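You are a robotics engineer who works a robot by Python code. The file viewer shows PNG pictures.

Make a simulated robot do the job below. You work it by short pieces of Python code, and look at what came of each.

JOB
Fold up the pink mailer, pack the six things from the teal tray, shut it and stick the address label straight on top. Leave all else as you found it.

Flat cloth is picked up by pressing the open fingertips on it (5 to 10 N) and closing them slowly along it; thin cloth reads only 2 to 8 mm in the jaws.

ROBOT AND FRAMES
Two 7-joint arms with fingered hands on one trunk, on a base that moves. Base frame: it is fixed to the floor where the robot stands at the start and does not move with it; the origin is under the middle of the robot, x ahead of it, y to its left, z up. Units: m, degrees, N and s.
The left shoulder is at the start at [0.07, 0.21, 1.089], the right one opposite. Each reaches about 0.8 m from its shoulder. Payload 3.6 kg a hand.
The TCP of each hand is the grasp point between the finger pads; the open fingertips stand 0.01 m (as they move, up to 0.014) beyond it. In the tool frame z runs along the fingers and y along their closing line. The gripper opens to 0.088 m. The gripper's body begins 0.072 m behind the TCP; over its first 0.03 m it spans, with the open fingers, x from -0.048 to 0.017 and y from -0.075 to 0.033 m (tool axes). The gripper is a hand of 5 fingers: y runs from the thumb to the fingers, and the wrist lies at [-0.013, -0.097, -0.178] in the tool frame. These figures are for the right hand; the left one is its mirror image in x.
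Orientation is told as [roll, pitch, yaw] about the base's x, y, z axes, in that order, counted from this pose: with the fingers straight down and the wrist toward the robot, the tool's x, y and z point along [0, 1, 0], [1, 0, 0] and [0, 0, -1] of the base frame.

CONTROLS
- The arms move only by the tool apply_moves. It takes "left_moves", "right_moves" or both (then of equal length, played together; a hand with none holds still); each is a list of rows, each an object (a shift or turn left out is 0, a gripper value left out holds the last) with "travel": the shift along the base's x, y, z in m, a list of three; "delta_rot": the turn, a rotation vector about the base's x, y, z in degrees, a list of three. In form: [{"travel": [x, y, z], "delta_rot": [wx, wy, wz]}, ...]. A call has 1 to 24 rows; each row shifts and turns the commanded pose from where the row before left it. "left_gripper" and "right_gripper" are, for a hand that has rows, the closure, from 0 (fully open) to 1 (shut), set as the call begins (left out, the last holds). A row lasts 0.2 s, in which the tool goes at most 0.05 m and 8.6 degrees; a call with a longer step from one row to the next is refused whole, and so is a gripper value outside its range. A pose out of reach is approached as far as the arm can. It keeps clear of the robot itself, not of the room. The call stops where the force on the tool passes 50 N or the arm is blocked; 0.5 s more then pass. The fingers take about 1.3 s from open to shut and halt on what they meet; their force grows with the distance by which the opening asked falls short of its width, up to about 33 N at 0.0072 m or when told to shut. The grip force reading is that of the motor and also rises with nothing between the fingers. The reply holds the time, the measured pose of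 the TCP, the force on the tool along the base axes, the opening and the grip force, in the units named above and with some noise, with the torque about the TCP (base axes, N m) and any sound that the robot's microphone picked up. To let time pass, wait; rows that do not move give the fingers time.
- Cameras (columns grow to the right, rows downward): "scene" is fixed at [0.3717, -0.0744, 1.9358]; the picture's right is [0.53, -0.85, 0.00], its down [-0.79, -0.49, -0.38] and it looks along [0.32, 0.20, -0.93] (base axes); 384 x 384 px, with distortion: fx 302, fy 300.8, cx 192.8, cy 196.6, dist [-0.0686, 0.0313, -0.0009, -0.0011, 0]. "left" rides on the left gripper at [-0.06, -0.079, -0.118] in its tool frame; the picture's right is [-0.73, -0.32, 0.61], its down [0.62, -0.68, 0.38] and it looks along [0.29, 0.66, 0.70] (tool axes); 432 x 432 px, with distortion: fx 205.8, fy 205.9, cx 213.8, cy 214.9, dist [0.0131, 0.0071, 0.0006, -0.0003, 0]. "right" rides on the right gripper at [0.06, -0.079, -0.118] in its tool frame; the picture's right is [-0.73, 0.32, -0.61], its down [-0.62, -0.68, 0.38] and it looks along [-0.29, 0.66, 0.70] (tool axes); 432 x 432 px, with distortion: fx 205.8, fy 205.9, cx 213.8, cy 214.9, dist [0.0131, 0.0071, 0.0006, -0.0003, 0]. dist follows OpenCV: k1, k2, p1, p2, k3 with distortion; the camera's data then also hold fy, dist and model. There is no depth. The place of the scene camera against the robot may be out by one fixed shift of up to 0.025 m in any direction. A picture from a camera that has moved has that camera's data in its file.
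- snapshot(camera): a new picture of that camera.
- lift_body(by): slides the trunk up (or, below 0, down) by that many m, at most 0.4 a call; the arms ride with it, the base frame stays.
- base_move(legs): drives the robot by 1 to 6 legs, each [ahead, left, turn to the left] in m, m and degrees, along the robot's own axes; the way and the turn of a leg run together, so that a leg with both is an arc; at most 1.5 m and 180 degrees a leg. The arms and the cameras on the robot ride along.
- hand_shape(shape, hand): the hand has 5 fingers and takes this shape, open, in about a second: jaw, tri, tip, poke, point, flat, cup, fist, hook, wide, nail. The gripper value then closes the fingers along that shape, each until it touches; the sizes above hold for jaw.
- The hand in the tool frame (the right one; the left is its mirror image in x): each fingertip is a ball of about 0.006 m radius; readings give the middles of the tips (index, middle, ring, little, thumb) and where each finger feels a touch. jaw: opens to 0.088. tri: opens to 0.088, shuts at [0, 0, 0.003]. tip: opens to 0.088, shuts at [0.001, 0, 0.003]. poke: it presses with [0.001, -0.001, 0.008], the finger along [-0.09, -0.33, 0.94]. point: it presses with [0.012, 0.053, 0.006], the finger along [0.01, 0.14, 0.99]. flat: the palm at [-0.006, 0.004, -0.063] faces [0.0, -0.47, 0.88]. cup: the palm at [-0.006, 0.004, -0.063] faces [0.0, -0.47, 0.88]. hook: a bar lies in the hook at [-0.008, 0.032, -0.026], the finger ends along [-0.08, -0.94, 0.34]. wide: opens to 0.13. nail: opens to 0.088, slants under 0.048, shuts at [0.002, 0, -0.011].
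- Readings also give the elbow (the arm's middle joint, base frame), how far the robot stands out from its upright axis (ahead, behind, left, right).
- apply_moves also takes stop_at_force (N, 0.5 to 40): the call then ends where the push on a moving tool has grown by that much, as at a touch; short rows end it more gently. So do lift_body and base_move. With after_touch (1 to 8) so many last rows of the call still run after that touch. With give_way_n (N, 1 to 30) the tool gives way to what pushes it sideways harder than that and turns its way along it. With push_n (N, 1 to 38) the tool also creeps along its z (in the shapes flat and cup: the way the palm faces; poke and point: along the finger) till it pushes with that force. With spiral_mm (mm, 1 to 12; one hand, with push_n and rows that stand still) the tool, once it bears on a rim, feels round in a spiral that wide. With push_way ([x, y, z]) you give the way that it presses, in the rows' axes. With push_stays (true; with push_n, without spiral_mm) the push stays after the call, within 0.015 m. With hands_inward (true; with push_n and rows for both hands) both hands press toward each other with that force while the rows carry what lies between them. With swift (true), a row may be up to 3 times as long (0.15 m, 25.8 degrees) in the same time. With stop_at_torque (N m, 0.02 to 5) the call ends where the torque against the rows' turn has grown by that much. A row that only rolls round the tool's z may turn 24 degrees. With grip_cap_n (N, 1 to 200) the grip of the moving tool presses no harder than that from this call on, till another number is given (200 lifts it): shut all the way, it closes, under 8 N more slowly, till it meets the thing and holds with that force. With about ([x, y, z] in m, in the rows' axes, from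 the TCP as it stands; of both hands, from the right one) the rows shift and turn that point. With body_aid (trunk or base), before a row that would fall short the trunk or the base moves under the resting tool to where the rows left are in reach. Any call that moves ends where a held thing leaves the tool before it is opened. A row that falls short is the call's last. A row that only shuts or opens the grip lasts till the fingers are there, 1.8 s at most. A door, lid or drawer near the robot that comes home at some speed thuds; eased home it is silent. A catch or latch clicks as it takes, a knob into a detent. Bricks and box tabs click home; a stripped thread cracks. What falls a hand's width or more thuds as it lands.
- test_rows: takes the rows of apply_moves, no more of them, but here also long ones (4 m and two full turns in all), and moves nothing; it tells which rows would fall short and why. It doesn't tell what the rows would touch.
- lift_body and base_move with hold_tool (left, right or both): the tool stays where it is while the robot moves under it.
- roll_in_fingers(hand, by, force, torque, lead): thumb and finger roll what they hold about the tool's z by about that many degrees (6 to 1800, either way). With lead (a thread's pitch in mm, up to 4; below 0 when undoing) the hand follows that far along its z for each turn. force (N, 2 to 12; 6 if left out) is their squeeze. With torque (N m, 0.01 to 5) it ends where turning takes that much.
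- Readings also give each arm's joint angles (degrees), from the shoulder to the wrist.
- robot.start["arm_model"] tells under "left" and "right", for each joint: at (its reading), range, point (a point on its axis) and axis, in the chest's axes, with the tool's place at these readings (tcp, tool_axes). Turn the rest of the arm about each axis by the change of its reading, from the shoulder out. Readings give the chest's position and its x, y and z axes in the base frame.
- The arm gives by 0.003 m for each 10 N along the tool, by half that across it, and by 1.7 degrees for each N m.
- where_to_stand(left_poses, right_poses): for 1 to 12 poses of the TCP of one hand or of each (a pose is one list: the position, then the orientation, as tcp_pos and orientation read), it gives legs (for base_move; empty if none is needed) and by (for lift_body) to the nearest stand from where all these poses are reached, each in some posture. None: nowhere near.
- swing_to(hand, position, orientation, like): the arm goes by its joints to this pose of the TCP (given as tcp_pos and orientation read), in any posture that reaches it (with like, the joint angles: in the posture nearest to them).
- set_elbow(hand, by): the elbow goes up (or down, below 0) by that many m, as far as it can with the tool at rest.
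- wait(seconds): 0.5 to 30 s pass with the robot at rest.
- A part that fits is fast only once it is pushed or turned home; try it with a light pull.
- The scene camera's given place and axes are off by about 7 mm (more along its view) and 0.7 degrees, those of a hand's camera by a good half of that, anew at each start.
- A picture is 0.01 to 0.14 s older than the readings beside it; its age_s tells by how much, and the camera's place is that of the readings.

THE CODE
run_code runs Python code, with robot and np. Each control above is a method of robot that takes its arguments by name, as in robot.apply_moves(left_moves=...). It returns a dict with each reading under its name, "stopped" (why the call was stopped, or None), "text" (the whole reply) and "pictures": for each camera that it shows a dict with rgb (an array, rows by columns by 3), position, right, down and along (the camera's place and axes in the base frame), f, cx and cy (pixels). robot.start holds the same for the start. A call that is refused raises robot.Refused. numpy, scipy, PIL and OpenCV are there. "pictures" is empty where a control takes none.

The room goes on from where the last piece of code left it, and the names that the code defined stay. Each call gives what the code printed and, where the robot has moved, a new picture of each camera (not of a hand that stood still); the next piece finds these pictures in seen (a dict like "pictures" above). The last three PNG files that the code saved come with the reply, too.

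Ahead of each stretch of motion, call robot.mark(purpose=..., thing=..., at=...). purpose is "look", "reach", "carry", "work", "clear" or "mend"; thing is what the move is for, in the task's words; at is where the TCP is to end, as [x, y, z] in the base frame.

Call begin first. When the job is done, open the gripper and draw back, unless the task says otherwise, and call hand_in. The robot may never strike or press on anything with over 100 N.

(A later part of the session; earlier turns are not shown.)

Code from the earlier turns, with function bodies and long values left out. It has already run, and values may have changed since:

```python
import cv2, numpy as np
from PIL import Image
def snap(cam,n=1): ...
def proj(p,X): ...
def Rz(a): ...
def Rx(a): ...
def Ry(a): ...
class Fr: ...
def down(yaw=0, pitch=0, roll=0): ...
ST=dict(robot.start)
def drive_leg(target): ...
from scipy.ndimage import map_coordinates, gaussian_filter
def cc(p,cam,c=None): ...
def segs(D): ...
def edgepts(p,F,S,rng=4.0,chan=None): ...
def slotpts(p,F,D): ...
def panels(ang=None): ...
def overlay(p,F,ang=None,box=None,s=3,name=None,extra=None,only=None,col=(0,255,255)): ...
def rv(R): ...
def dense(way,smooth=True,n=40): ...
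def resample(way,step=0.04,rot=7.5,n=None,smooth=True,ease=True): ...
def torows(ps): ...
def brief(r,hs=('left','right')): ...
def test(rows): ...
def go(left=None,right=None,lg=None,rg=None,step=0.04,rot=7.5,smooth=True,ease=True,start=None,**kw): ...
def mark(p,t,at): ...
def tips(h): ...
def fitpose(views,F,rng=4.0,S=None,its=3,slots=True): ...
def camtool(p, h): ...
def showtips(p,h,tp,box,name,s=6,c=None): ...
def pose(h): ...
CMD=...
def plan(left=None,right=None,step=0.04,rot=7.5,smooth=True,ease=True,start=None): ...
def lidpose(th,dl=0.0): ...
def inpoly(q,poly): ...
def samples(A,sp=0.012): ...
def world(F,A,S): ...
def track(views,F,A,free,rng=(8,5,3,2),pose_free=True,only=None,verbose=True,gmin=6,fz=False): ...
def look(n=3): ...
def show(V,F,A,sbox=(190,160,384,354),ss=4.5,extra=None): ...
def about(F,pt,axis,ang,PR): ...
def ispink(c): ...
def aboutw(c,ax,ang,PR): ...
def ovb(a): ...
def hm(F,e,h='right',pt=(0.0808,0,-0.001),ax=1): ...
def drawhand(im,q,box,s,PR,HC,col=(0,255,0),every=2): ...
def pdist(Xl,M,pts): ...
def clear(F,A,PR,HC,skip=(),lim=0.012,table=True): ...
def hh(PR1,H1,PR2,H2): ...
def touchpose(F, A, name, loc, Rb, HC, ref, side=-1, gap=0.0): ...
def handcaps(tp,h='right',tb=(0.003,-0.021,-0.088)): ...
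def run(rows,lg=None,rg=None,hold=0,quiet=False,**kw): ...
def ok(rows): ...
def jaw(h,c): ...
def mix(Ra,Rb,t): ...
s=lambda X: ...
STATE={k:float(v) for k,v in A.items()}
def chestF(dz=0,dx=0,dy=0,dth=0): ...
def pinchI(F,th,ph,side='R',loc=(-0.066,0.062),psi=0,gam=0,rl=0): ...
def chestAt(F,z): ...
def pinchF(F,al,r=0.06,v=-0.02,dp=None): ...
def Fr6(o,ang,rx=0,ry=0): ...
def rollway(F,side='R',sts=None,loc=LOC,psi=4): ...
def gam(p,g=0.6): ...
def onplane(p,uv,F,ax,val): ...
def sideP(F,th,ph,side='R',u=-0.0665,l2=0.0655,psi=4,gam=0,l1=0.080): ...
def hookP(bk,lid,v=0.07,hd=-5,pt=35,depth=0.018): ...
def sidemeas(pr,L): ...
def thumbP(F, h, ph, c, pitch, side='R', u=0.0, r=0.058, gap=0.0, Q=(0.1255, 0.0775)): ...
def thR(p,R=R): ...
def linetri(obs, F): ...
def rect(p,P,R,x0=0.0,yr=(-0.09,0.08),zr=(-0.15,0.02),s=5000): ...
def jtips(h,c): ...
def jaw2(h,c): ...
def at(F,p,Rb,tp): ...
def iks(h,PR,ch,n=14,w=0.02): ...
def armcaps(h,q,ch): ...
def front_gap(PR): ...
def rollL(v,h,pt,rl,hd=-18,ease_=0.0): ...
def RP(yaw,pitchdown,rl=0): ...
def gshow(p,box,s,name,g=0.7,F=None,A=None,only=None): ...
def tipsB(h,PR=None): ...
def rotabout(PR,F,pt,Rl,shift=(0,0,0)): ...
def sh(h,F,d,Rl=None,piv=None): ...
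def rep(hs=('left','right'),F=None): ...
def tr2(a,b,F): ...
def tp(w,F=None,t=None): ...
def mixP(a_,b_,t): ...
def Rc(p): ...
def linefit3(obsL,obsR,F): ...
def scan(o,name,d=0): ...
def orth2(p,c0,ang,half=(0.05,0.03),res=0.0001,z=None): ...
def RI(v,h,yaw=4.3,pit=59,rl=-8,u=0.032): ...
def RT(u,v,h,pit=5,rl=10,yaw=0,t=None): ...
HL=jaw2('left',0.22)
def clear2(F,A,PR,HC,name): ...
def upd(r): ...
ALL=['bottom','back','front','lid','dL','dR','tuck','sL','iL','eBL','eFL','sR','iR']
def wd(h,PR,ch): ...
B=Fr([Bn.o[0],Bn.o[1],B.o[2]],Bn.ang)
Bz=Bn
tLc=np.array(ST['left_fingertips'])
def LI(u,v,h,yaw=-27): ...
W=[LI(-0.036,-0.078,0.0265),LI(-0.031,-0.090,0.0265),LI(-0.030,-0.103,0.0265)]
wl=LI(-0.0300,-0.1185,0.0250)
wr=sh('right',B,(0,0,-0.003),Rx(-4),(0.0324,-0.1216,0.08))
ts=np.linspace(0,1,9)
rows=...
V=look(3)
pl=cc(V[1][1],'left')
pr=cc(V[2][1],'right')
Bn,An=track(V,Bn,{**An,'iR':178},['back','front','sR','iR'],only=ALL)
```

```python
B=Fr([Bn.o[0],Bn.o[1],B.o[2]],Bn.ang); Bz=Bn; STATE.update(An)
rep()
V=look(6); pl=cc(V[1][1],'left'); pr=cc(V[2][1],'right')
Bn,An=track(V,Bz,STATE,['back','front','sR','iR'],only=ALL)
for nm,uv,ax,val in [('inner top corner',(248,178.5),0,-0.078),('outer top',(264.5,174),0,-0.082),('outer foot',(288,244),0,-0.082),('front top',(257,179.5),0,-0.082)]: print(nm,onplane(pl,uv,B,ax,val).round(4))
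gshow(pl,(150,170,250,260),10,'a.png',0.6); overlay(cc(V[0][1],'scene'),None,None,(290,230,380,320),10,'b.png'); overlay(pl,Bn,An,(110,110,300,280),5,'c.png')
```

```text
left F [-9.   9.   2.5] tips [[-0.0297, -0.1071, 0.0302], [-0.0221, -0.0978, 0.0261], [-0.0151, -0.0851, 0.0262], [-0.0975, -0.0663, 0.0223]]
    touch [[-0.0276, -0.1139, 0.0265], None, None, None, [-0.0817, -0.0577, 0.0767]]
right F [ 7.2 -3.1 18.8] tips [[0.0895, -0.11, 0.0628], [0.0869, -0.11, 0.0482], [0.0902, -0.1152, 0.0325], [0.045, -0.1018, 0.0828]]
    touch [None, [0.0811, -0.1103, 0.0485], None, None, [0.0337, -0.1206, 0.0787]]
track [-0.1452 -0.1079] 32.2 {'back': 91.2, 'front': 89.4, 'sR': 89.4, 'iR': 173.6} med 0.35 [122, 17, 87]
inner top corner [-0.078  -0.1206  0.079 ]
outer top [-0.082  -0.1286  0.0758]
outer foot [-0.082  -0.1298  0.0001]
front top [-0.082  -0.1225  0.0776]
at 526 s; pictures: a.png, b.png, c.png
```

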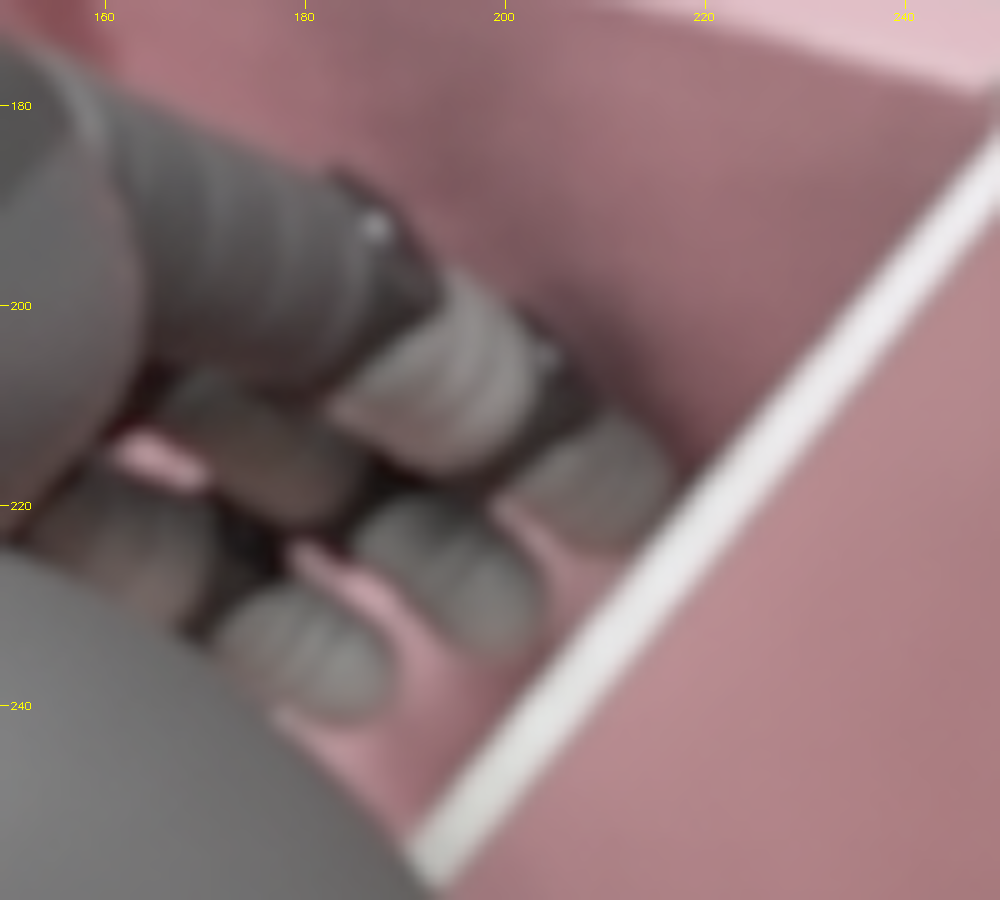

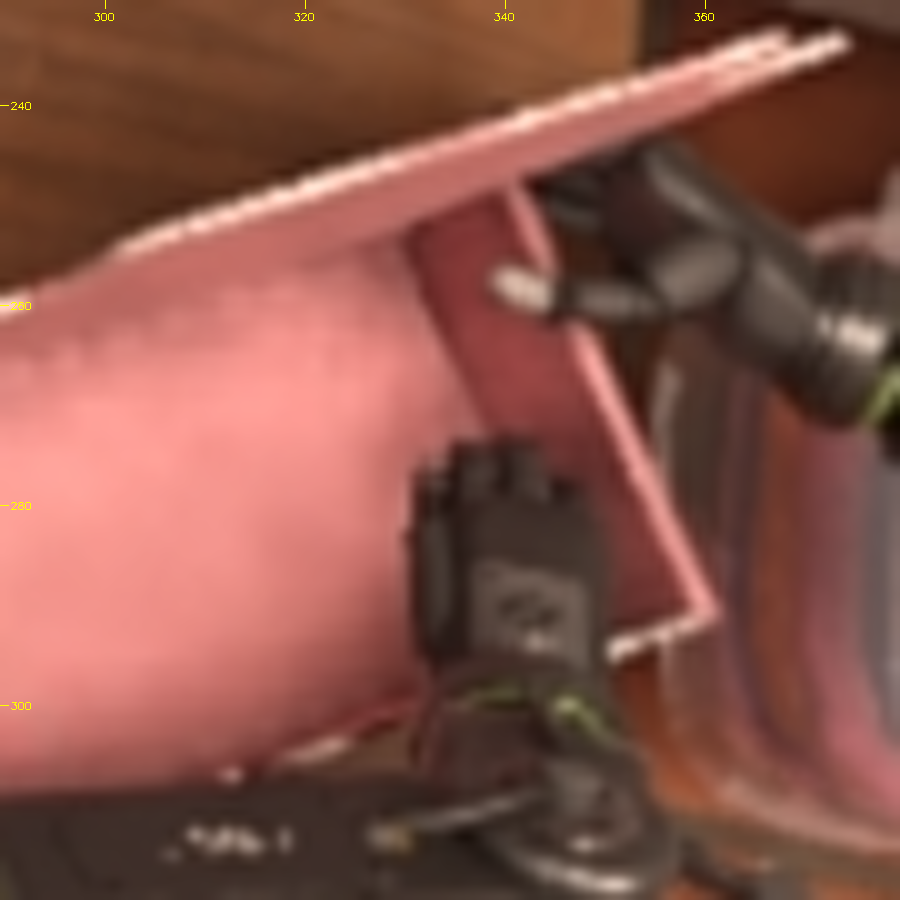

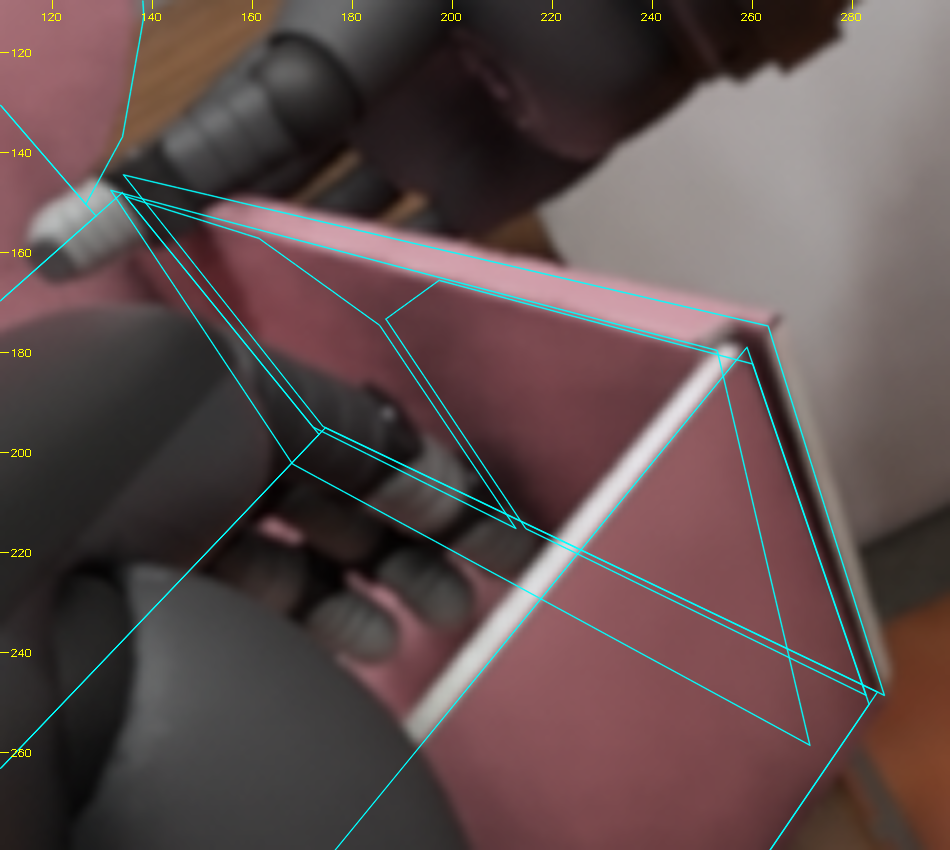

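```python
pv=(-0.0817,-0.0577,0.0767)
W=[rotabout(CMD['left'],B,pv,Rz(-a_),(0,0,-0.0001*a_)) for a_ in np.linspace(0,9,10)]
print(tp(W[-1],t=tLc)[[0,1,2,4]].round(4).tolist())
r=run(ok({'left':torows(W)}),hold=2)
rep(); print(ST['left_fingertips'])
V=look(3); pl=cc(V[1][1],'left'); pr=cc(V[2][1],'right')
Bn,An=track(V,Bz,{**STATE,'iR':178},['back','front','sR','iR'],only=ALL)
gshow(pl,(90,100,300,280),4.5,'a.png'); gshow(pr,(140,170,340,432),3.6,'b.png')
```

```text
[[-0.0384, -0.1223, 0.0241], [-0.0291, -0.1117, 0.0202], [-0.02, -0.1005, 0.0201], [-0.0987, -0.0679, 0.0184]]
TEST 9 rows: every row is in reach
left fingertips at the last pose, as now bent (base frame): [[0.776, -0.479, 0.811], [0.775, -0.467, 0.806], [0.774, -0.452, 0.806], [0.769, -0.437, 0.814], [0.697, -0.49, 0.804]]
t 528.7 stopped: None
  left [0.7352, -0.4784, 0.8126] [-15.5, -4.7, 12.5] F [-14.7, 5.1, 4.0] M [0.56, -0.13, 1.27] open 0.0665 grip 0.1 q [63.5, 8.1, -95.2, 90.2, 24.5, -56.1, 86.0]
  | left_mean force: [-14.45, 5.52, 4.65]
  | left_touch: [[-0.0068, 0.0448, 0.0045], -, -, -, [0.0013, -0.0286, -0.0517]]
  | right_mean force: [7.78, 1.05, 18.51]
  | right_touch: [-, [-0.0104, 0.0208, 0.0028], -, -, [0.0062, -0.0309, -0.0188]]
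  | left joints allow a turn about the tool's z of: [120.0, -90.0]
  err left [-2.5  4.1  4.2] [ 1.5 -0.6  2.8]
left F [-6.  14.4  4. ] tips [[-0.0355, -0.1135, 0.0291], [-0.0267, -0.1053, 0.0252], [-0.0181, -0.0936, 0.0255], [-0.0967, -0.0647, 0.0223]]
    touch [[-0.0323, -0.1201, 0.029], None, None, None, [-0.0818, -0.0562, 0.0745]]
right F [ 6.  -5.2 18.2] tips [[0.0895, -0.1101, 0.0628], [0.0869, -0.1101, 0.0482], [0.0903, -0.1153, 0.0325], [0.045, -0.1019, 0.0828]]
    touch [None, [0.0818, -0.11, 0.0483], None, None, [0.0334, -0.1221, 0.0789]]
[[-0.0036, 0.0384, 0.0029], [0.0089, 0.0403, 0.0037], [0.0228, 0.0405, -0.0005], [0.0352, 0.04, -0.012], [0.0001, -0.0401, 0.002]]
track [-0.1454 -0.1084] 32.4 {'back': 91.2, 'front': 89.1, 'sR': 89.4, 'iR': 177.5} med 0.28 [122, 25, 82]
at 529 s; pictures: scene, left, a.png, b.png
```

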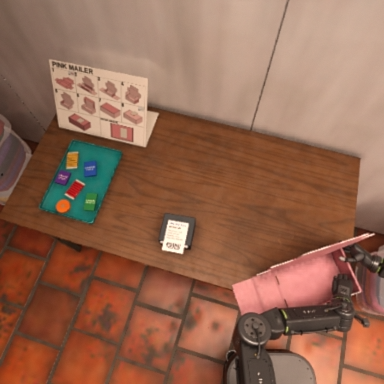

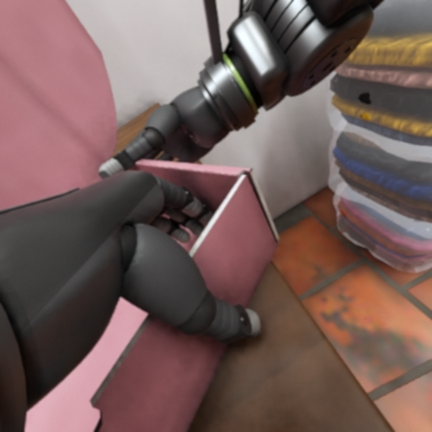

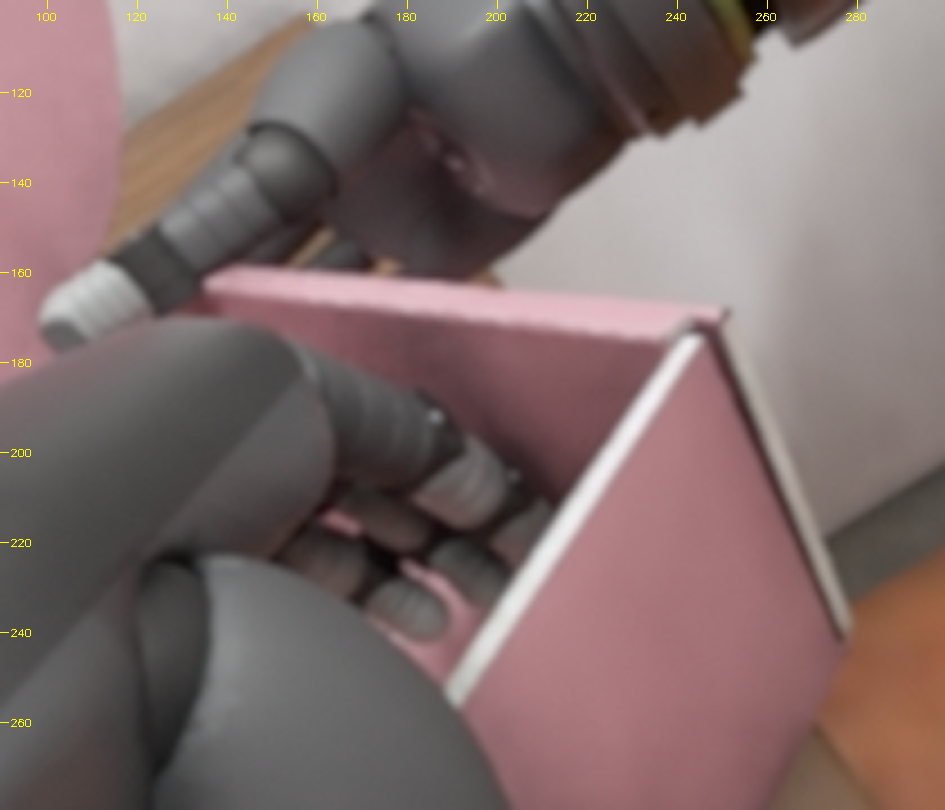

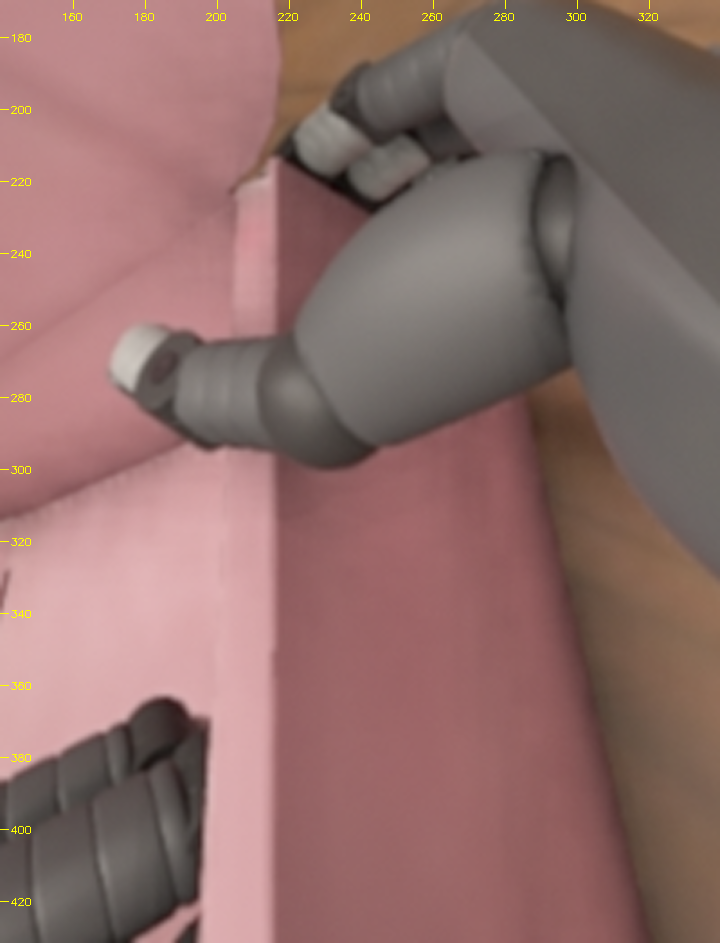

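```python
L0_=CMD['left']; L1_=rotabout(L0_,B,pv,Rz(3.5),(0,0.001,-0.002))
R0_=CMD['right']; R1_=rotabout(R0_,B,(0.0334,-0.1215,0.075),Ry(-1.5)@Rx(-5),(0,0,-0.008))
ts=np.linspace(0,1,7)
rows={'left':torows([mixP(L0_,L1_,min(1,1.5*t)) for t in ts]),'right':torows([mixP(R0_,R1_,t) for t in ts])}
mark('work','right inner wall: press its top down',R1_[0])
r=run(ok(rows),hold=2)
rep(); print(ST['right_fingertips'])
V=look(3); pl=cc(V[1][1],'left'); pr=cc(V[2][1],'right')
Bn,An=track(V,Bz,{**STATE,'iR':178},['back','front','sR','iR'],only=ALL)
gshow(pl,(90,100,300,280),4.5,'a.png'); gshow(pr,(140,170,340,432),3.6,'b.png')
```

```text
TEST 6 rows: every row is in reach
left fingertips at the last pose, as now bent (base frame): [[0.776, -0.474, 0.809], [0.774, -0.462, 0.804], [0.772, -0.447, 0.804], [0.767, -0.432, 0.812], [0.698, -0.489, 0.803]]
right fingertips at the last pose, as now bent (base frame): [[0.854, -0.382, 0.831], [0.854, -0.384, 0.817], [0.861, -0.385, 0.803], [0.871, -0.394, 0.791], [0.817, -0.408, 0.85]]
t 530.9 stopped: None
  left [0.7342, -0.4791, 0.8108] [-16.1, -4.4, 14.5] F [-11.5, 1.2, 6.9] M [0.25, -0.08, 0.36] open 0.0696 grip 0.1 q [62.7, 7.9, -94.6, 90.1, 23.8, -57.1, 87.5]
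  right [0.8377, -0.4002, 0.8438] [80.7, 12.6, 36.9] F [8.4, 1.6, 27.8] M [-0.79, 0.45, 0.25] open 0.04 grip 0.6 q [69.9, 35.9, -115.9, 54.6, 32.1, 43.5, 141.3]
  | left_mean force: [-11.66, 0.78, 7.0]
  | left_touch: [[-0.0106, 0.043, 0.0069], -, -, -, [0.0017, -0.0269, -0.0534]]
  | right_mean force: [7.91, 1.44, 27.32]
  | right_touch: [-, [-0.0104, 0.0218, 0.0035], -, -, [0.0097, -0.0317, -0.0201]]
  | left joints allow a turn about the tool's z of: [120.0, -90.0]
  | right joints allow a turn about the tool's z of: [30.0, -30.0]
  err left [-4.   0.5  5.6] [ 0.7 -0.2  1.2]
  err right [0.1 0.2 8.7] [-0.6 -0.1  0.5]
left F [-6.8  9.4  6.9] tips [[-0.0375, -0.1151, 0.0281], [-0.0278, -0.1033, 0.0241], [-0.0195, -0.0913, 0.0242], [-0.0991, -0.0639, 0.0212]]
    touch [[-0.0366, -0.121, 0.0268], None, None, None, [-0.0819, -0.0559, 0.0756]]
right F [ 6.8 -5.2 27.8] tips [[0.0883, -0.1134, 0.0582], [0.086, -0.1147, 0.0435], [0.0897, -0.1214, 0.0285], [0.0437, -0.1043, 0.083]]
    touch [None, [0.0819, -0.1141, 0.0432], None, None, [0.0317, -0.1243, 0.0778]]
[[0.0056, 0.0246, 0.0028], [-0.0092, 0.0258, 0.0035], [-0.0236, 0.0338, 0.0], [-0.0359, 0.0384, -0.0098], [0.0199, -0.0252, 0.0005]]
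track [-0.1459 -0.1084] 32.3 {'back': 91.1, 'front': 88.9, 'sR': 88.9, 'iR': 178.3} med 0.31 [129, 27, 86]
at 531 s; pictures: scene, right, a.png, b.png
```

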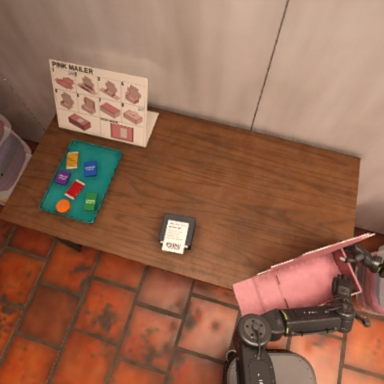

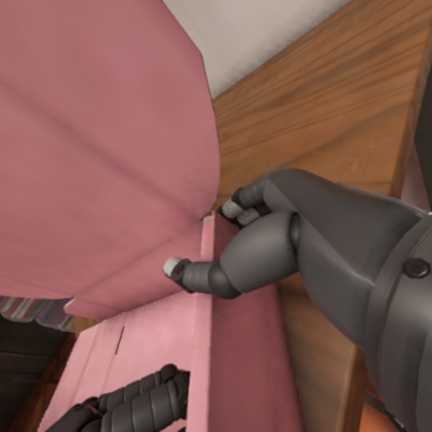

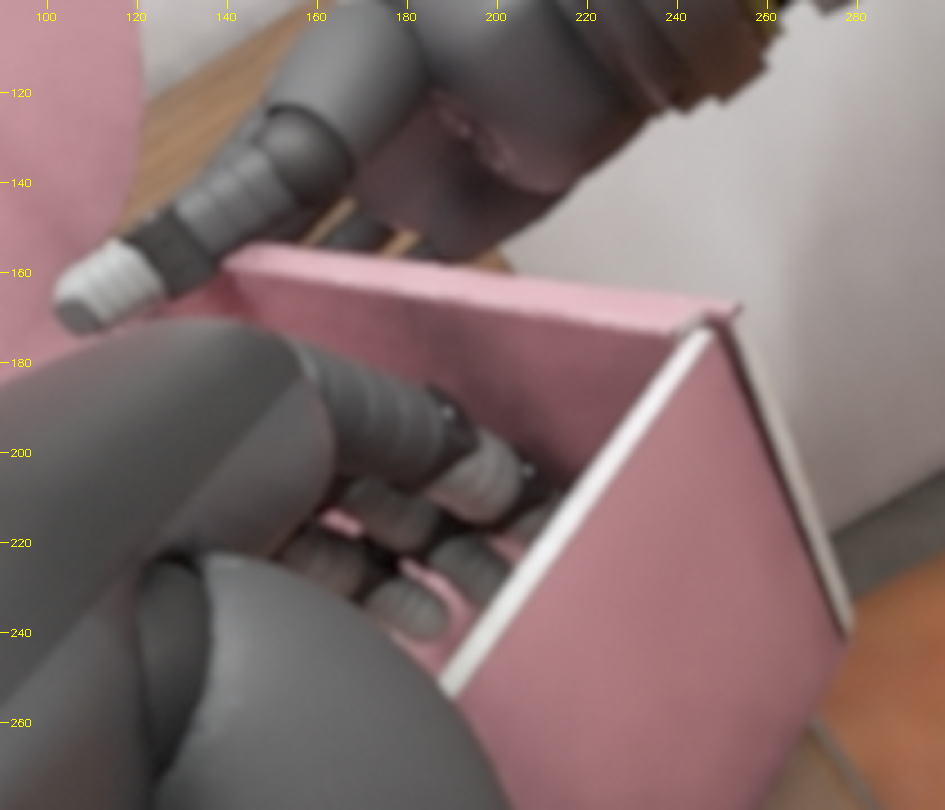

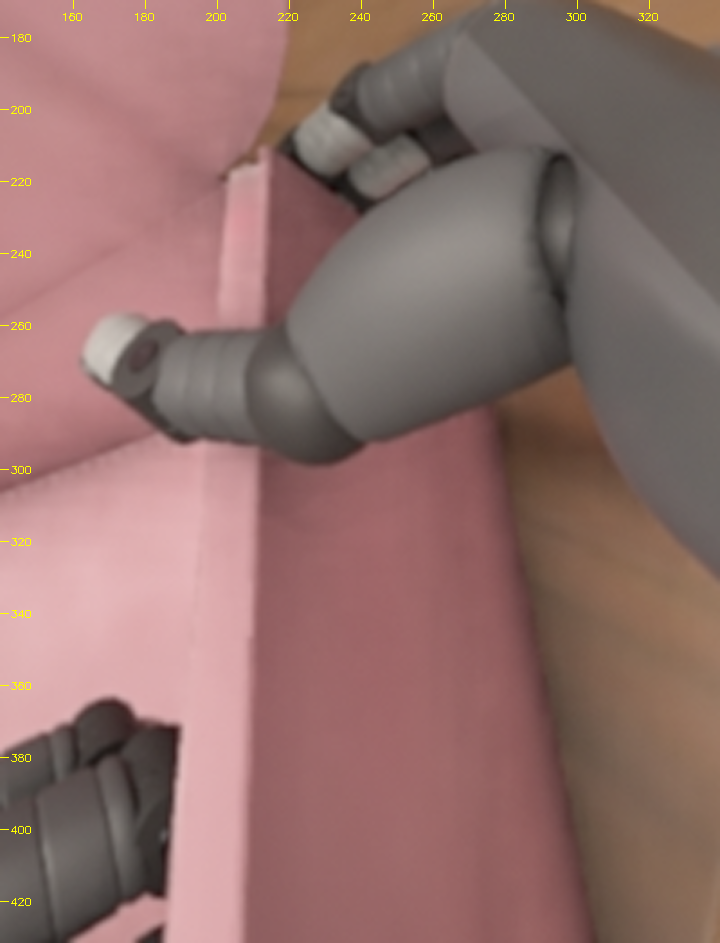

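```python
L0_=CMD['left']; L1_=rotabout(L0_,B,pv,Rz(3.0),(-0.002,0.004,0.003))
ts=np.linspace(0,1,11)
r=run({'left':torows([mixP(L0_,L1_,t) for t in ts])},hold=3)
rep(); print(ST['left_fingertips'],B.R.T@np.array(ST['left_moment']))
V=look(3); pl=cc(V[1][1],'left'); pr=cc(V[2][1],'right')
Bn,An=track(V,Bz,{**STATE,'iR':178},['back','front','sR','iR'],only=ALL)
gshow(pl,(90,100,300,280),4.5,'a.png'); gshow(pr,(140,170,340,432),3.6,'b.png')
```

```text
t 533.6 stopped: None
  left [0.7323, -0.4774, 0.8119] [-16.4, -4.3, 16.8] F [-0.9, -3.0, 0.5] M [0.09, 0.01, 0.08] open 0.0685 grip 0.0 q [62.0, 8.5, -93.9, 91.6, 22.2, -59.7, 89.6]
  | left_mean force: [-0.65, -2.46, 0.19]
  | left_touch: [-, -, -, -, [0.0022, -0.0272, -0.0522]]
  | right_mean force: [6.43, 1.71, 27.8]
  | right_touch: [-, [-0.0104, 0.021, 0.0028], -, -, [0.0112, -0.0328, -0.0185]]
  | left joints allow a turn about the tool's z of: [130.0, -90.0]
  err left [-0.5  0.1  3.2] [ 0.5 -0.1  0.6]
left F [-2.8 -1.3  0.5] tips [[-0.0332, -0.1107, 0.0289], [-0.0255, -0.0996, 0.0247], [-0.0178, -0.0873, 0.0247], [-0.0987, -0.0642, 0.0226]]
    touch [None, None, None, None, [-0.0816, -0.0543, 0.075]]
right F [ 5.9 -3.6 28.3] tips [[0.088, -0.1123, 0.0583], [0.0858, -0.1135, 0.0437], [0.0895, -0.1201, 0.0286], [0.0431, -0.1024, 0.0834]]
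    touch [None, [0.0808, -0.1134, 0.0437], None, None, [0.0309, -0.1215, 0.0792]]
[[-0.0053, 0.0398, 0.0035], [0.0089, 0.0403, 0.0037], [0.0228, 0.0405, -0.0005], [0.0352, 0.04, -0.012], [0.0002, -0.0406, 0.0021]] [ 0.0673 -0.0606  0.08  ]
track [-0.1455 -0.109 ] 32.3 {'back': 91.1, 'front': 89.7, 'sR': 88.7, 'iR': 178.2} med 0.29 [137, 26, 102]
at 534 s; pictures: scene, a.png, b.png
```

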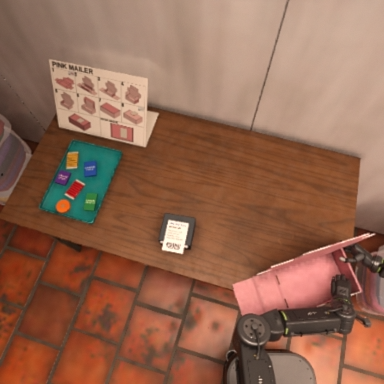

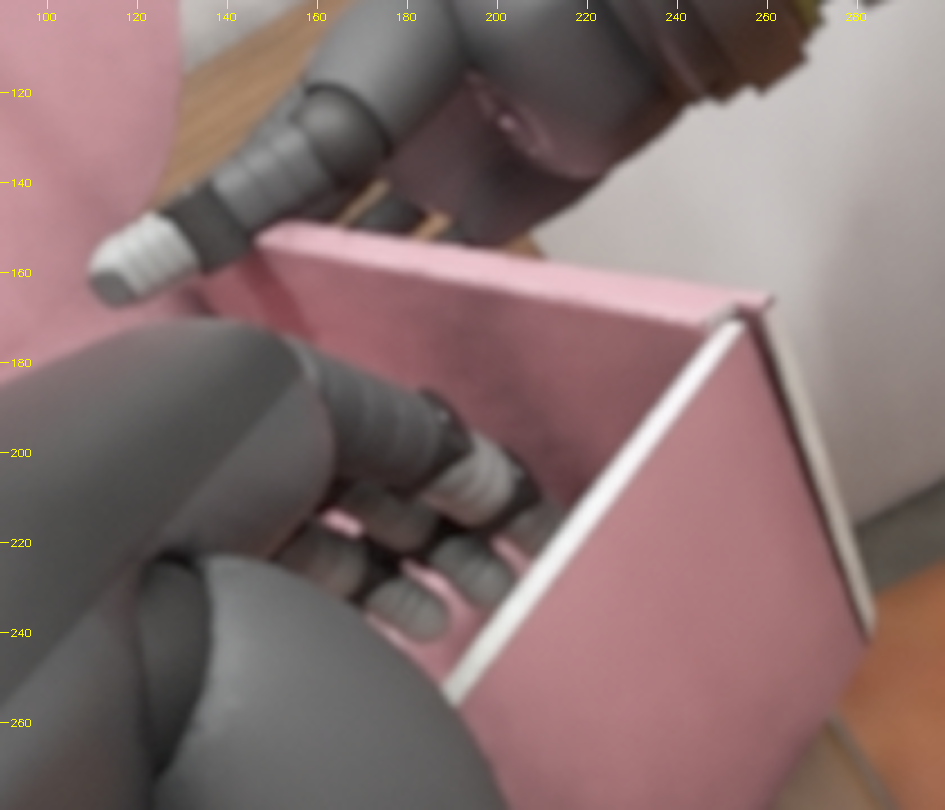

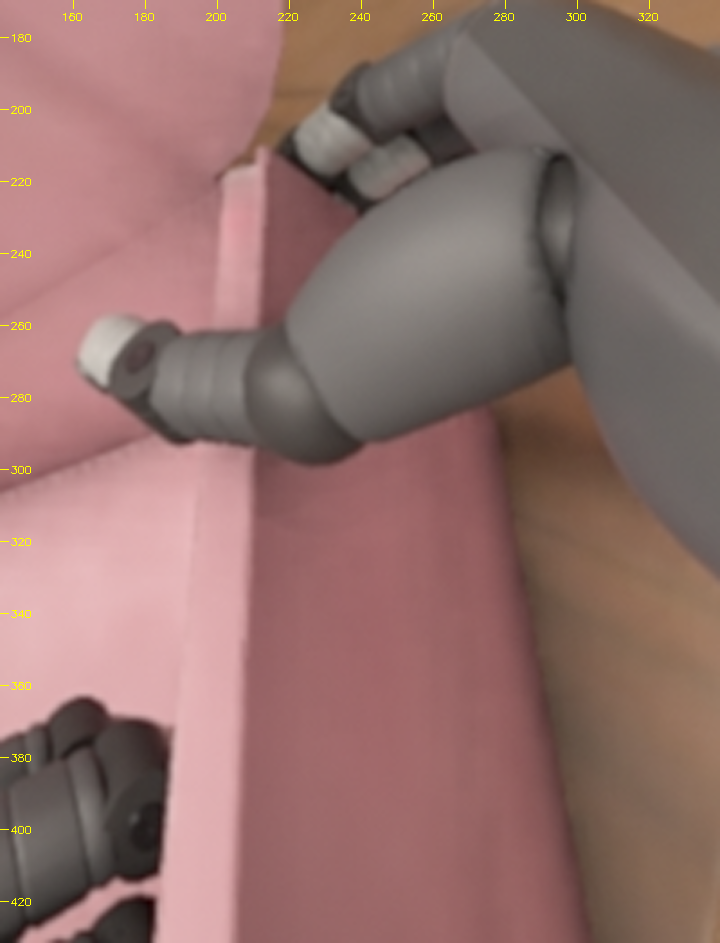

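```python
L0_=CMD['left']; L1_=rotabout(L0_,B,pv,Rz(-2.5),(0.0005,-0.0018,-0.0005))
R0_=CMD['right']; R1_=rotabout(R0_,B,(0.031,-0.1215,0.071),Ry(-2.0)@Rx(-6),(0,0,-0.008))
print(tp(R1_,t=np.array(ST['right_fingertips'])).round(4).tolist())
ts=np.linspace(0,1,9)
rows={'left':torows([mixP(L0_,L1_,min(1,3*t)) for t in ts]),'right':torows([mixP(R0_,R1_,max(0,1.33*t-.33)) for t in ts])}
r=run(ok(rows),hold=3)
rep(); print(ST['right_fingertips'])
V=look(3); pl=cc(V[1][1],'left'); pr=cc(V[2][1],'right')
gshow(pl,(90,100,300,280),4.5,'a.png'); gshow(pr,(140,170,340,432),3.6,'b.png')
```

```text
[[0.0888, -0.116, 0.043], [0.0871, -0.1187, 0.0284], [0.0913, -0.1268, 0.0143], [0.0915, -0.1397, 0.0042], [0.043, -0.1032, 0.0651]]
TEST 8 rows: every row is in reach
left fingertips at the last pose, as now bent (base frame): [[0.775, -0.474, 0.811], [0.772, -0.461, 0.807], [0.769, -0.446, 0.807], [0.764, -0.431, 0.814], [0.695, -0.488, 0.805]]
right fingertips at the last pose, as now bent (base frame): [[0.856, -0.383, 0.825], [0.858, -0.386, 0.811], [0.867, -0.387, 0.797], [0.877, -0.397, 0.787], [0.817, -0.409, 0.847]]
t 536.0 stopped: None
  left [0.733, -0.4787, 0.8109] [-16.1, -4.1, 14.6] F [-2.7, -2.3, 1.6] M [0.11, -0.06, 0.06] open 0.0689 grip 0.1 q [62.9, 8.2, -94.9, 90.4, 23.9, -57.2, 87.8]
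  right [0.8402, -0.3998, 0.8387] [75.5, 10.0, 36.1] F [6.3, 0.8, 35.4] M [-1.03, 0.67, 0.19] open 0.0415 grip 0.7 q [71.0, 36.5, -116.3, 56.3, 30.4, 39.9, 137.9]
  | left_mean force: [-3.67, -1.61, 1.99]
  | left_touch: [-, -, -, -, [0.0004, -0.0268, -0.053]]
  | right_mean force: [7.18, 1.03, 34.77]
  | right_touch: [-, [-0.01, 0.0218, 0.0023], -, -, [0.0153, -0.0342, -0.0205]]
  | left joints allow a turn about the tool's z of: [120.0, -90.0]
  | right joints allow a turn about the tool's z of: [30.0, -30.0]
  err left [-2.3  0.3  3. ] [0.8 0.  0.8]
  err right [-0.1  1.2 10.8] [-0.8  0.8  1. ]
left F [-3.5  0.5  1.6] tips [[-0.0361, -0.113, 0.028], [-0.0279, -0.1021, 0.0239], [-0.0197, -0.0902, 0.0241], [-0.0992, -0.0647, 0.0209]]
    touch [None, None, None, None, [-0.0828, -0.0563, 0.0757]]
right F [ 4.8 -4.2 35.4] tips [[0.0897, -0.1148, 0.0533], [0.0875, -0.1176, 0.0395], [0.0918, -0.1255, 0.0245], [0.0436, -0.1024, 0.083]]
    touch [None, [0.0835, -0.118, 0.039], None, None, [0.0314, -0.123, 0.0784]]
[[0.0056, 0.0246, 0.0028], [-0.0086, 0.0255, 0.0032], [-0.0236, 0.0338, 0.0], [-0.0359, 0.0384, -0.0098], [0.0267, -0.0274, 0.0]]
at 536 s; pictures: scene, right, a.png, b.png
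```

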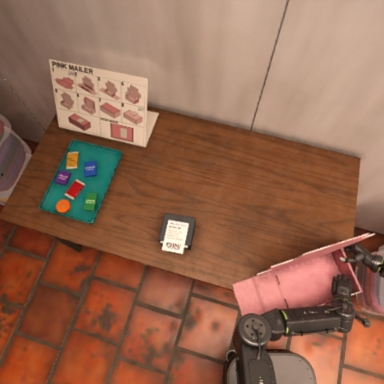

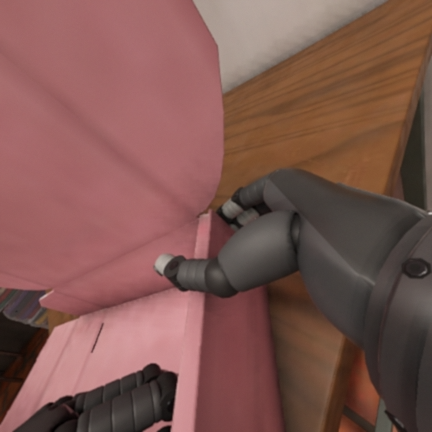

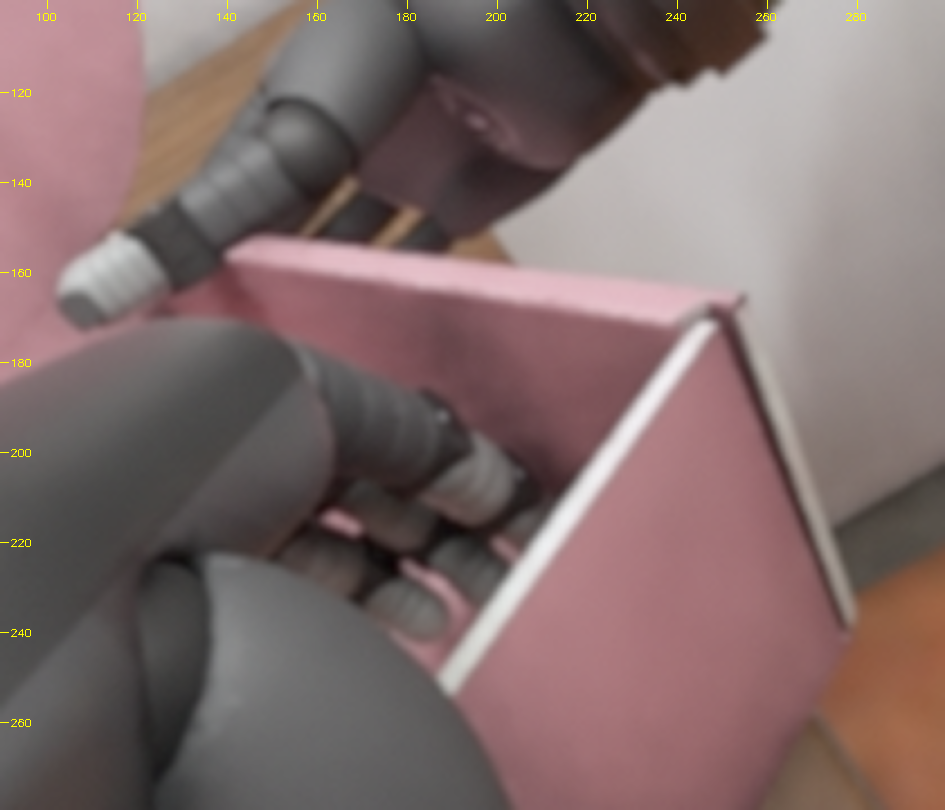

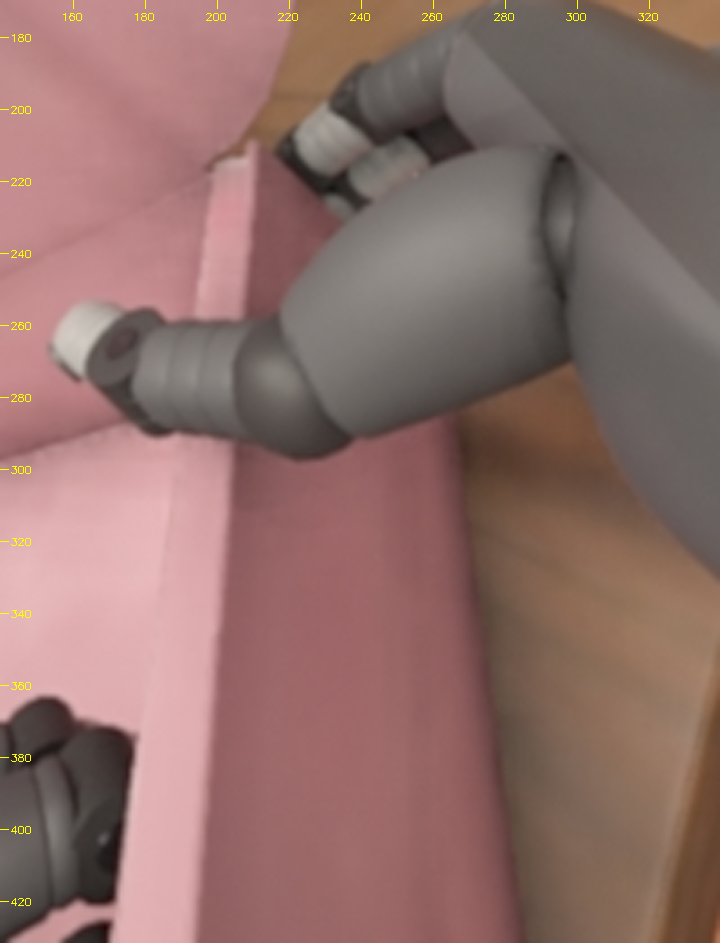

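```python
ps=cc(snap('scene',24),'scene')
V=[('scene',snap('scene',3)),('left',snap('left',3)),('right',snap('right',3))]
Bn,An=track(V,Bn,An,['back','front','sR','iR'],only=ALL)
B=Fr([Bn.o[0],Bn.o[1],B.o[2]],Bn.ang); Bz=Bn; STATE.update(An)
def orthF(p,F,ur,vr,res=0.0002,h=0.0):
    uu=np.arange(ur[1],ur[0],-res); vv=np.arange(vr[1],vr[0],-res); U,Vv=np.meshgrid(uu,vv,indexing='ij')
    uv=proj(p,F.p(np.c_[U.ravel(),Vv.ravel(),np.full(U.size,h)])).astype(np.float32)
    return cv2.remap(p['rgbf'].astype(np.float32),uv[:,0].reshape(U.shape),uv[:,1].reshape(U.shape),cv2.INTER_CUBIC),uu,vv
im,uu,vv=orthF(ps,B,(-0.02,0.09),(-0.145,-0.09),h=-0.002)
Image.fromarray(im.clip(0,255).astype(np.uint8)).resize((550,1100)).save('a.png')
for u0 in np.arange(0.075,-0.005,-0.005):
    pr_=im[np.abs(uu-u0)<0.0025].mean(0)[:,0]; hi=pr_[(vv>-0.110)&(vv<-0.105)].mean(); lo=pr_[(vv>-0.134)&(vv<-0.129)].mean()
    m=(vv<-0.108)&(vv>-0.131); e=-0.108-np.sum((pr_[m]-lo)/(hi-lo))*0.0002
    print(round(u0,3),round(hi),round(lo),round(e*1000,2))
print(B.inv(ps['position']))
```

```text
track [-0.1455 -0.1086] 32.3 {'back': 91.1, 'front': 89.1, 'sR': 87.5, 'iR': 178.1} med 0.3 [125, 22, 90]
0.075 155 103 -114.06
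0.07 155 108 -112.38
0.065 151 115 -110.28
0.06 158 122 -108.41
0.055 162 124 -109.26
0.05 169 124 -112.04
0.045 176 124 -115.07
0.04 187 131 -113.73
0.035 193 136 -113.15
0.03 196 135 -114.11
0.025 192 135 -114.97
0.02 188 139 -113.71
0.015 186 140 -111.95
0.01 179 140 -110.9
0.005 170 135 -112.25
-0.0 151 129 -115.65
[-0.0012  0.4526  1.1431]
at 536 s; pictures: a.png
```

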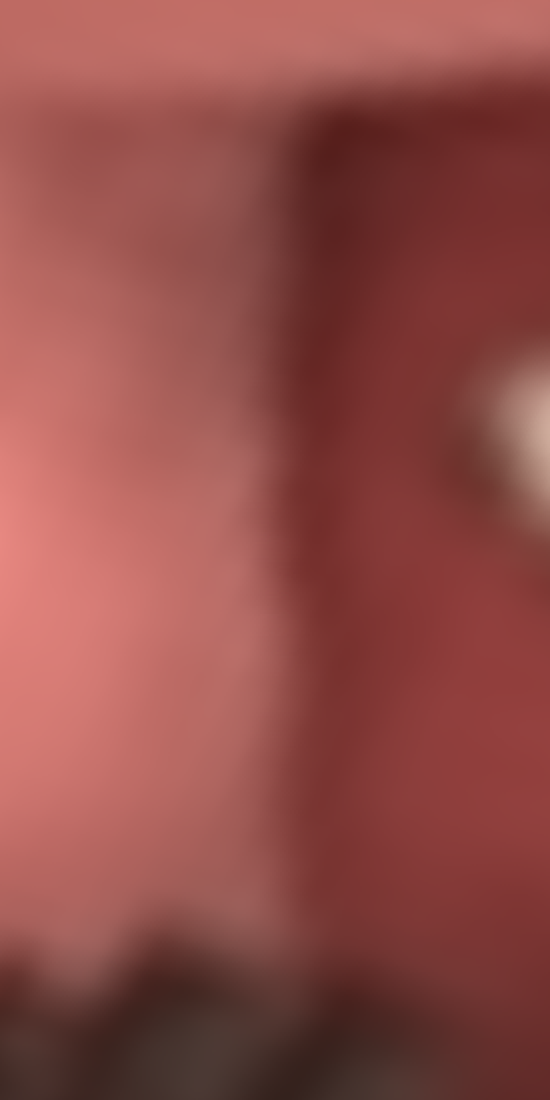

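```python
for u0 in np.arange(0.076,0.0,-0.004):
    g_=gaussian_filter(im[np.abs(uu-u0)<0.002].mean(0)[:,1],5); d_=np.gradient(g_); m=(vv<-0.110)&(vv>-0.127); w_=np.clip(-d_[m]-0.35*(-d_[m]).max(),0,None)
    r_=im[np.abs(uu-u0)<0.002].mean(0)
    print(round(u0,3),round(float((vv[m]*w_).sum()/w_.sum()*1000),2),'min R',round(float(r_[(vv<-0.115)&(vv>-0.128),0].min())),'wall R',round(float(r_[(vv<-0.128)&(vv>-0.132),0].mean())))
```

```text
0.076 -119.05 min R 88 wall R 99
0.072 -117.83 min R 90 wall R 104
0.068 -117.74 min R 92 wall R 107
0.064 -118.29 min R 96 wall R 113
0.06 -117.42 min R 100 wall R 119
0.056 -116.9 min R 101 wall R 122
0.052 -116.87 min R 104 wall R 124
0.048 -116.99 min R 109 wall R 124
0.044 -117.25 min R 115 wall R 127
0.04 -116.64 min R 116 wall R 132
0.036 -117.14 min R 117 wall R 135
0.032 -117.25 min R 120 wall R 134
0.028 -118.27 min R 121 wall R 132
0.024 -118.4 min R 121 wall R 132
0.02 -118.36 min R 123 wall R 135
0.016 -117.52 min R 123 wall R 138
0.012 -117.02 min R 122 wall R 138
0.008 -117.3 min R 123 wall R 136
0.004 -118.19 min R 121 wall R 132
at 536 s; pictures: none, as the robot has not moved
```

```python
def LW(u,v,h,yaw=-85,pit=18,rl=0): return at(B,(u,v,h),down(yaw,pit,rl),tLc[0])
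PRr=pose('right'); HRn=jaw2('right',0.55)
a0=CMD['left']; a1=sh('left',B,(-0.008,0.008,0.010)); a2=sh('left',B,(-0.008,0.016,0.075)); a3=LW(-0.020,-0.085,0.100,-65,12,-6); a4=LW(-0.018,-0.096,0.035)
S2={**STATE,'front':83}
for w in resample([a0,a1,a2,a3,a4],0.02,8): print(tp(w,t=tLc)[[0,3,4]].round(3).tolist(),clear(Bz,S2,w,HL,skip=('eBR','eFR')),hh(w,HL,PRr,HRn))
rows=plan(left=[a1,a2,a3,a4],step=0.03); test(rows)
print(B.inv(a4[0]+a4[1]@np.array([-0.06,-0.079,-0.118])))
```

```text
[[-0.035, -0.113, 0.025], [-0.01, -0.077, 0.028], [-0.099, -0.063, 0.019]] {'front': (-9, 'tb'), 'sR': (8, 'f0'), 'iR': (0, 'f0')} (42, 'f2m', 't0')
[[-0.041, -0.107, 0.03], [-0.016, -0.071, 0.034], [-0.104, -0.057, 0.025]] {'front': (-6, 'tb'), 'iR': (6, 'f0')} (49, 'f2m', 't0')
[[-0.044, -0.103, 0.049], [-0.019, -0.067, 0.052], [-0.108, -0.053, 0.043]] {'front': (3, 'tm'), 'iR': (12, 'f0')} (54, 'f2m', 't0')
[[-0.045, -0.101, 0.068], [-0.02, -0.065, 0.072], [-0.108, -0.051, 0.063]] {'front': (6, 't')} (60, 'f2', 't0')
[[-0.044, -0.099, 0.088], [-0.02, -0.063, 0.091], [-0.108, -0.049, 0.082]] {'front': (10, 't0')} (65, 'f2', 't')
[[-0.042, -0.097, 0.1], [-0.016, -0.062, 0.104], [-0.103, -0.043, 0.093]] {} (68, 'f2', 't')
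[[-0.036, -0.093, 0.101], [-0.006, -0.062, 0.107], [-0.09, -0.033, 0.091]] {'front': (8, 't0')} (63, 'f2', 't')
[[-0.028, -0.088, 0.101], [0.005, -0.061, 0.109], [-0.073, -0.022, 0.089]] {} (57, 'f2', 't0')
[[-0.021, -0.085, 0.101], [0.015, -0.062, 0.111], [-0.057, -0.013, 0.086]] {} (53, 'f2', 't0')
[[-0.02, -0.086, 0.098], [0.018, -0.067, 0.11], [-0.045, -0.011, 0.081]] {} (48, 'f2', 't0')
[[-0.019, -0.089, 0.081], [0.02, -0.074, 0.094], [-0.036, -0.012, 0.061]] {} (34, 'f2', 't0')
[[-0.019, -0.092, 0.063], [0.021, -0.08, 0.077], [-0.029, -0.014, 0.041]] {} (23, 'f2', 't0')
[[-0.018, -0.094, 0.044], [0.022, -0.085, 0.059], [-0.023, -0.017, 0.021]] {} (14, 'f3', 't0')
[[-0.018, -0.096, 0.035], [0.022, -0.088, 0.05], [-0.02, -0.018, 0.011]] {'bottom': (7, 't0'), 'table': (7, 't0')} (12, 'f3', 't0')
TEST 11 rows: every row is in reach
left fingertips at the last pose, as now bent (base frame): [[0.774, -0.45, 0.821], [0.782, -0.439, 0.822], [0.79, -0.427, 0.826], [0.794, -0.414, 0.837], [0.715, -0.401, 0.797]]
[-0.0852  0.0495  0.1143]
at 536 s; pictures: scene
```

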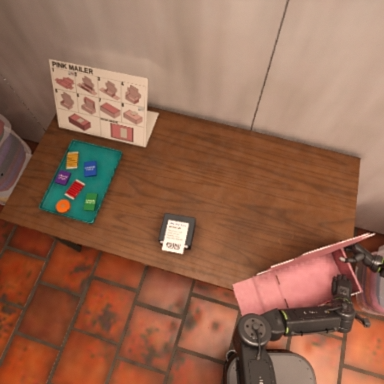

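```python
a3=LW(-0.020,-0.085,0.102,-65,8,-6); a4=LW(-0.018,-0.102,0.030,-85,9)
for w in resample([a3,a4],0.02,8): print(tp(w,t=tLc)[[0,3,4]].round(3).tolist(),clear(Bz,S2,w,HL,skip=('eBR','eFR')),hh(w,HL,PRr,HRn))
mark('reach','right inner wall: its foot',a4[0])
r=run(ok(plan(left=[a1,a2,a3,a4],step=0.03)))
rep()
V=look(8); pl=cc(V[1][1],'left'); pr=cc(V[2][1],'right')
gshow(pl,None,2.3,'a.png'); print(proj(pl,B.p(np.array([[-0.06,-0.119,0],[-0.027,-0.119,0]]))))
```

```text
[[-0.02, -0.085, 0.102], [0.018, -0.066, 0.114], [-0.049, -0.01, 0.092]] {} (52, 'f2', 't0')
[[-0.02, -0.087, 0.093], [0.019, -0.07, 0.105], [-0.046, -0.011, 0.082]] {} (44, 'f2', 't0')
[[-0.019, -0.092, 0.075], [0.02, -0.078, 0.088], [-0.039, -0.014, 0.064]] {} (30, 'f2', 't0')
[[-0.019, -0.096, 0.057], [0.021, -0.085, 0.071], [-0.031, -0.017, 0.046]] {} (19, 'f3', 't0')
[[-0.018, -0.1, 0.039], [0.022, -0.092, 0.054], [-0.024, -0.02, 0.028]] {'iR': (11, 'f1m')} (8, 'f3', 't0')
[[-0.018, -0.102, 0.03], [0.023, -0.096, 0.046], [-0.02, -0.021, 0.019]] {'iR': (8, 'f1m')} (6, 'f3', 't0')
TEST 11 rows: every row is in reach
left fingertips at the last pose, as now bent (base frame): [[0.778, -0.454, 0.817], [0.787, -0.443, 0.817], [0.795, -0.432, 0.821], [0.8, -0.42, 0.833], [0.718, -0.403, 0.805]]
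t 539.6 stopped: None
  left [0.751, -0.4257, 0.8151] [0.4, -9.4, -36.2] F [0.1, 0.7, 0.8] M [-0.01, 0.05, 0.0] open 0.0694 grip 0.1 q [80.4, 11.3, -112.7, 78.9, 76.4, -18.2, 9.9]
  | right_touch: [-, [-0.0102, 0.02, 0.0023], -, -, [0.0167, -0.0349, -0.0205]]
  | left joints allow a turn about the tool's z of: [0.0, 0.0]
  err left [0.5 1.8 3.1] [ 0.  -0.4  0.4]
left F [0.6 0.4 0.8] tips [[-0.0157, -0.1009, 0.0338], [-0.0015, -0.1001, 0.0337], [0.0123, -0.0983, 0.0379], [-0.0184, -0.0212, 0.0216]]
    touch [None, None, None, None, None]
right F [ 3.7 -5.2 34. ] tips [[0.0911, -0.1127, 0.053], [0.089, -0.1154, 0.0392], [0.0932, -0.1234, 0.0243], [0.0444, -0.1003, 0.0823]]
    touch [None, [0.0832, -0.1155, 0.0389], None, None, [0.0324, -0.1202, 0.0796]]
[[268.8224 194.8205]
 [240.2304 215.4313]]
at 540 s; pictures: scene, left, a.png
```

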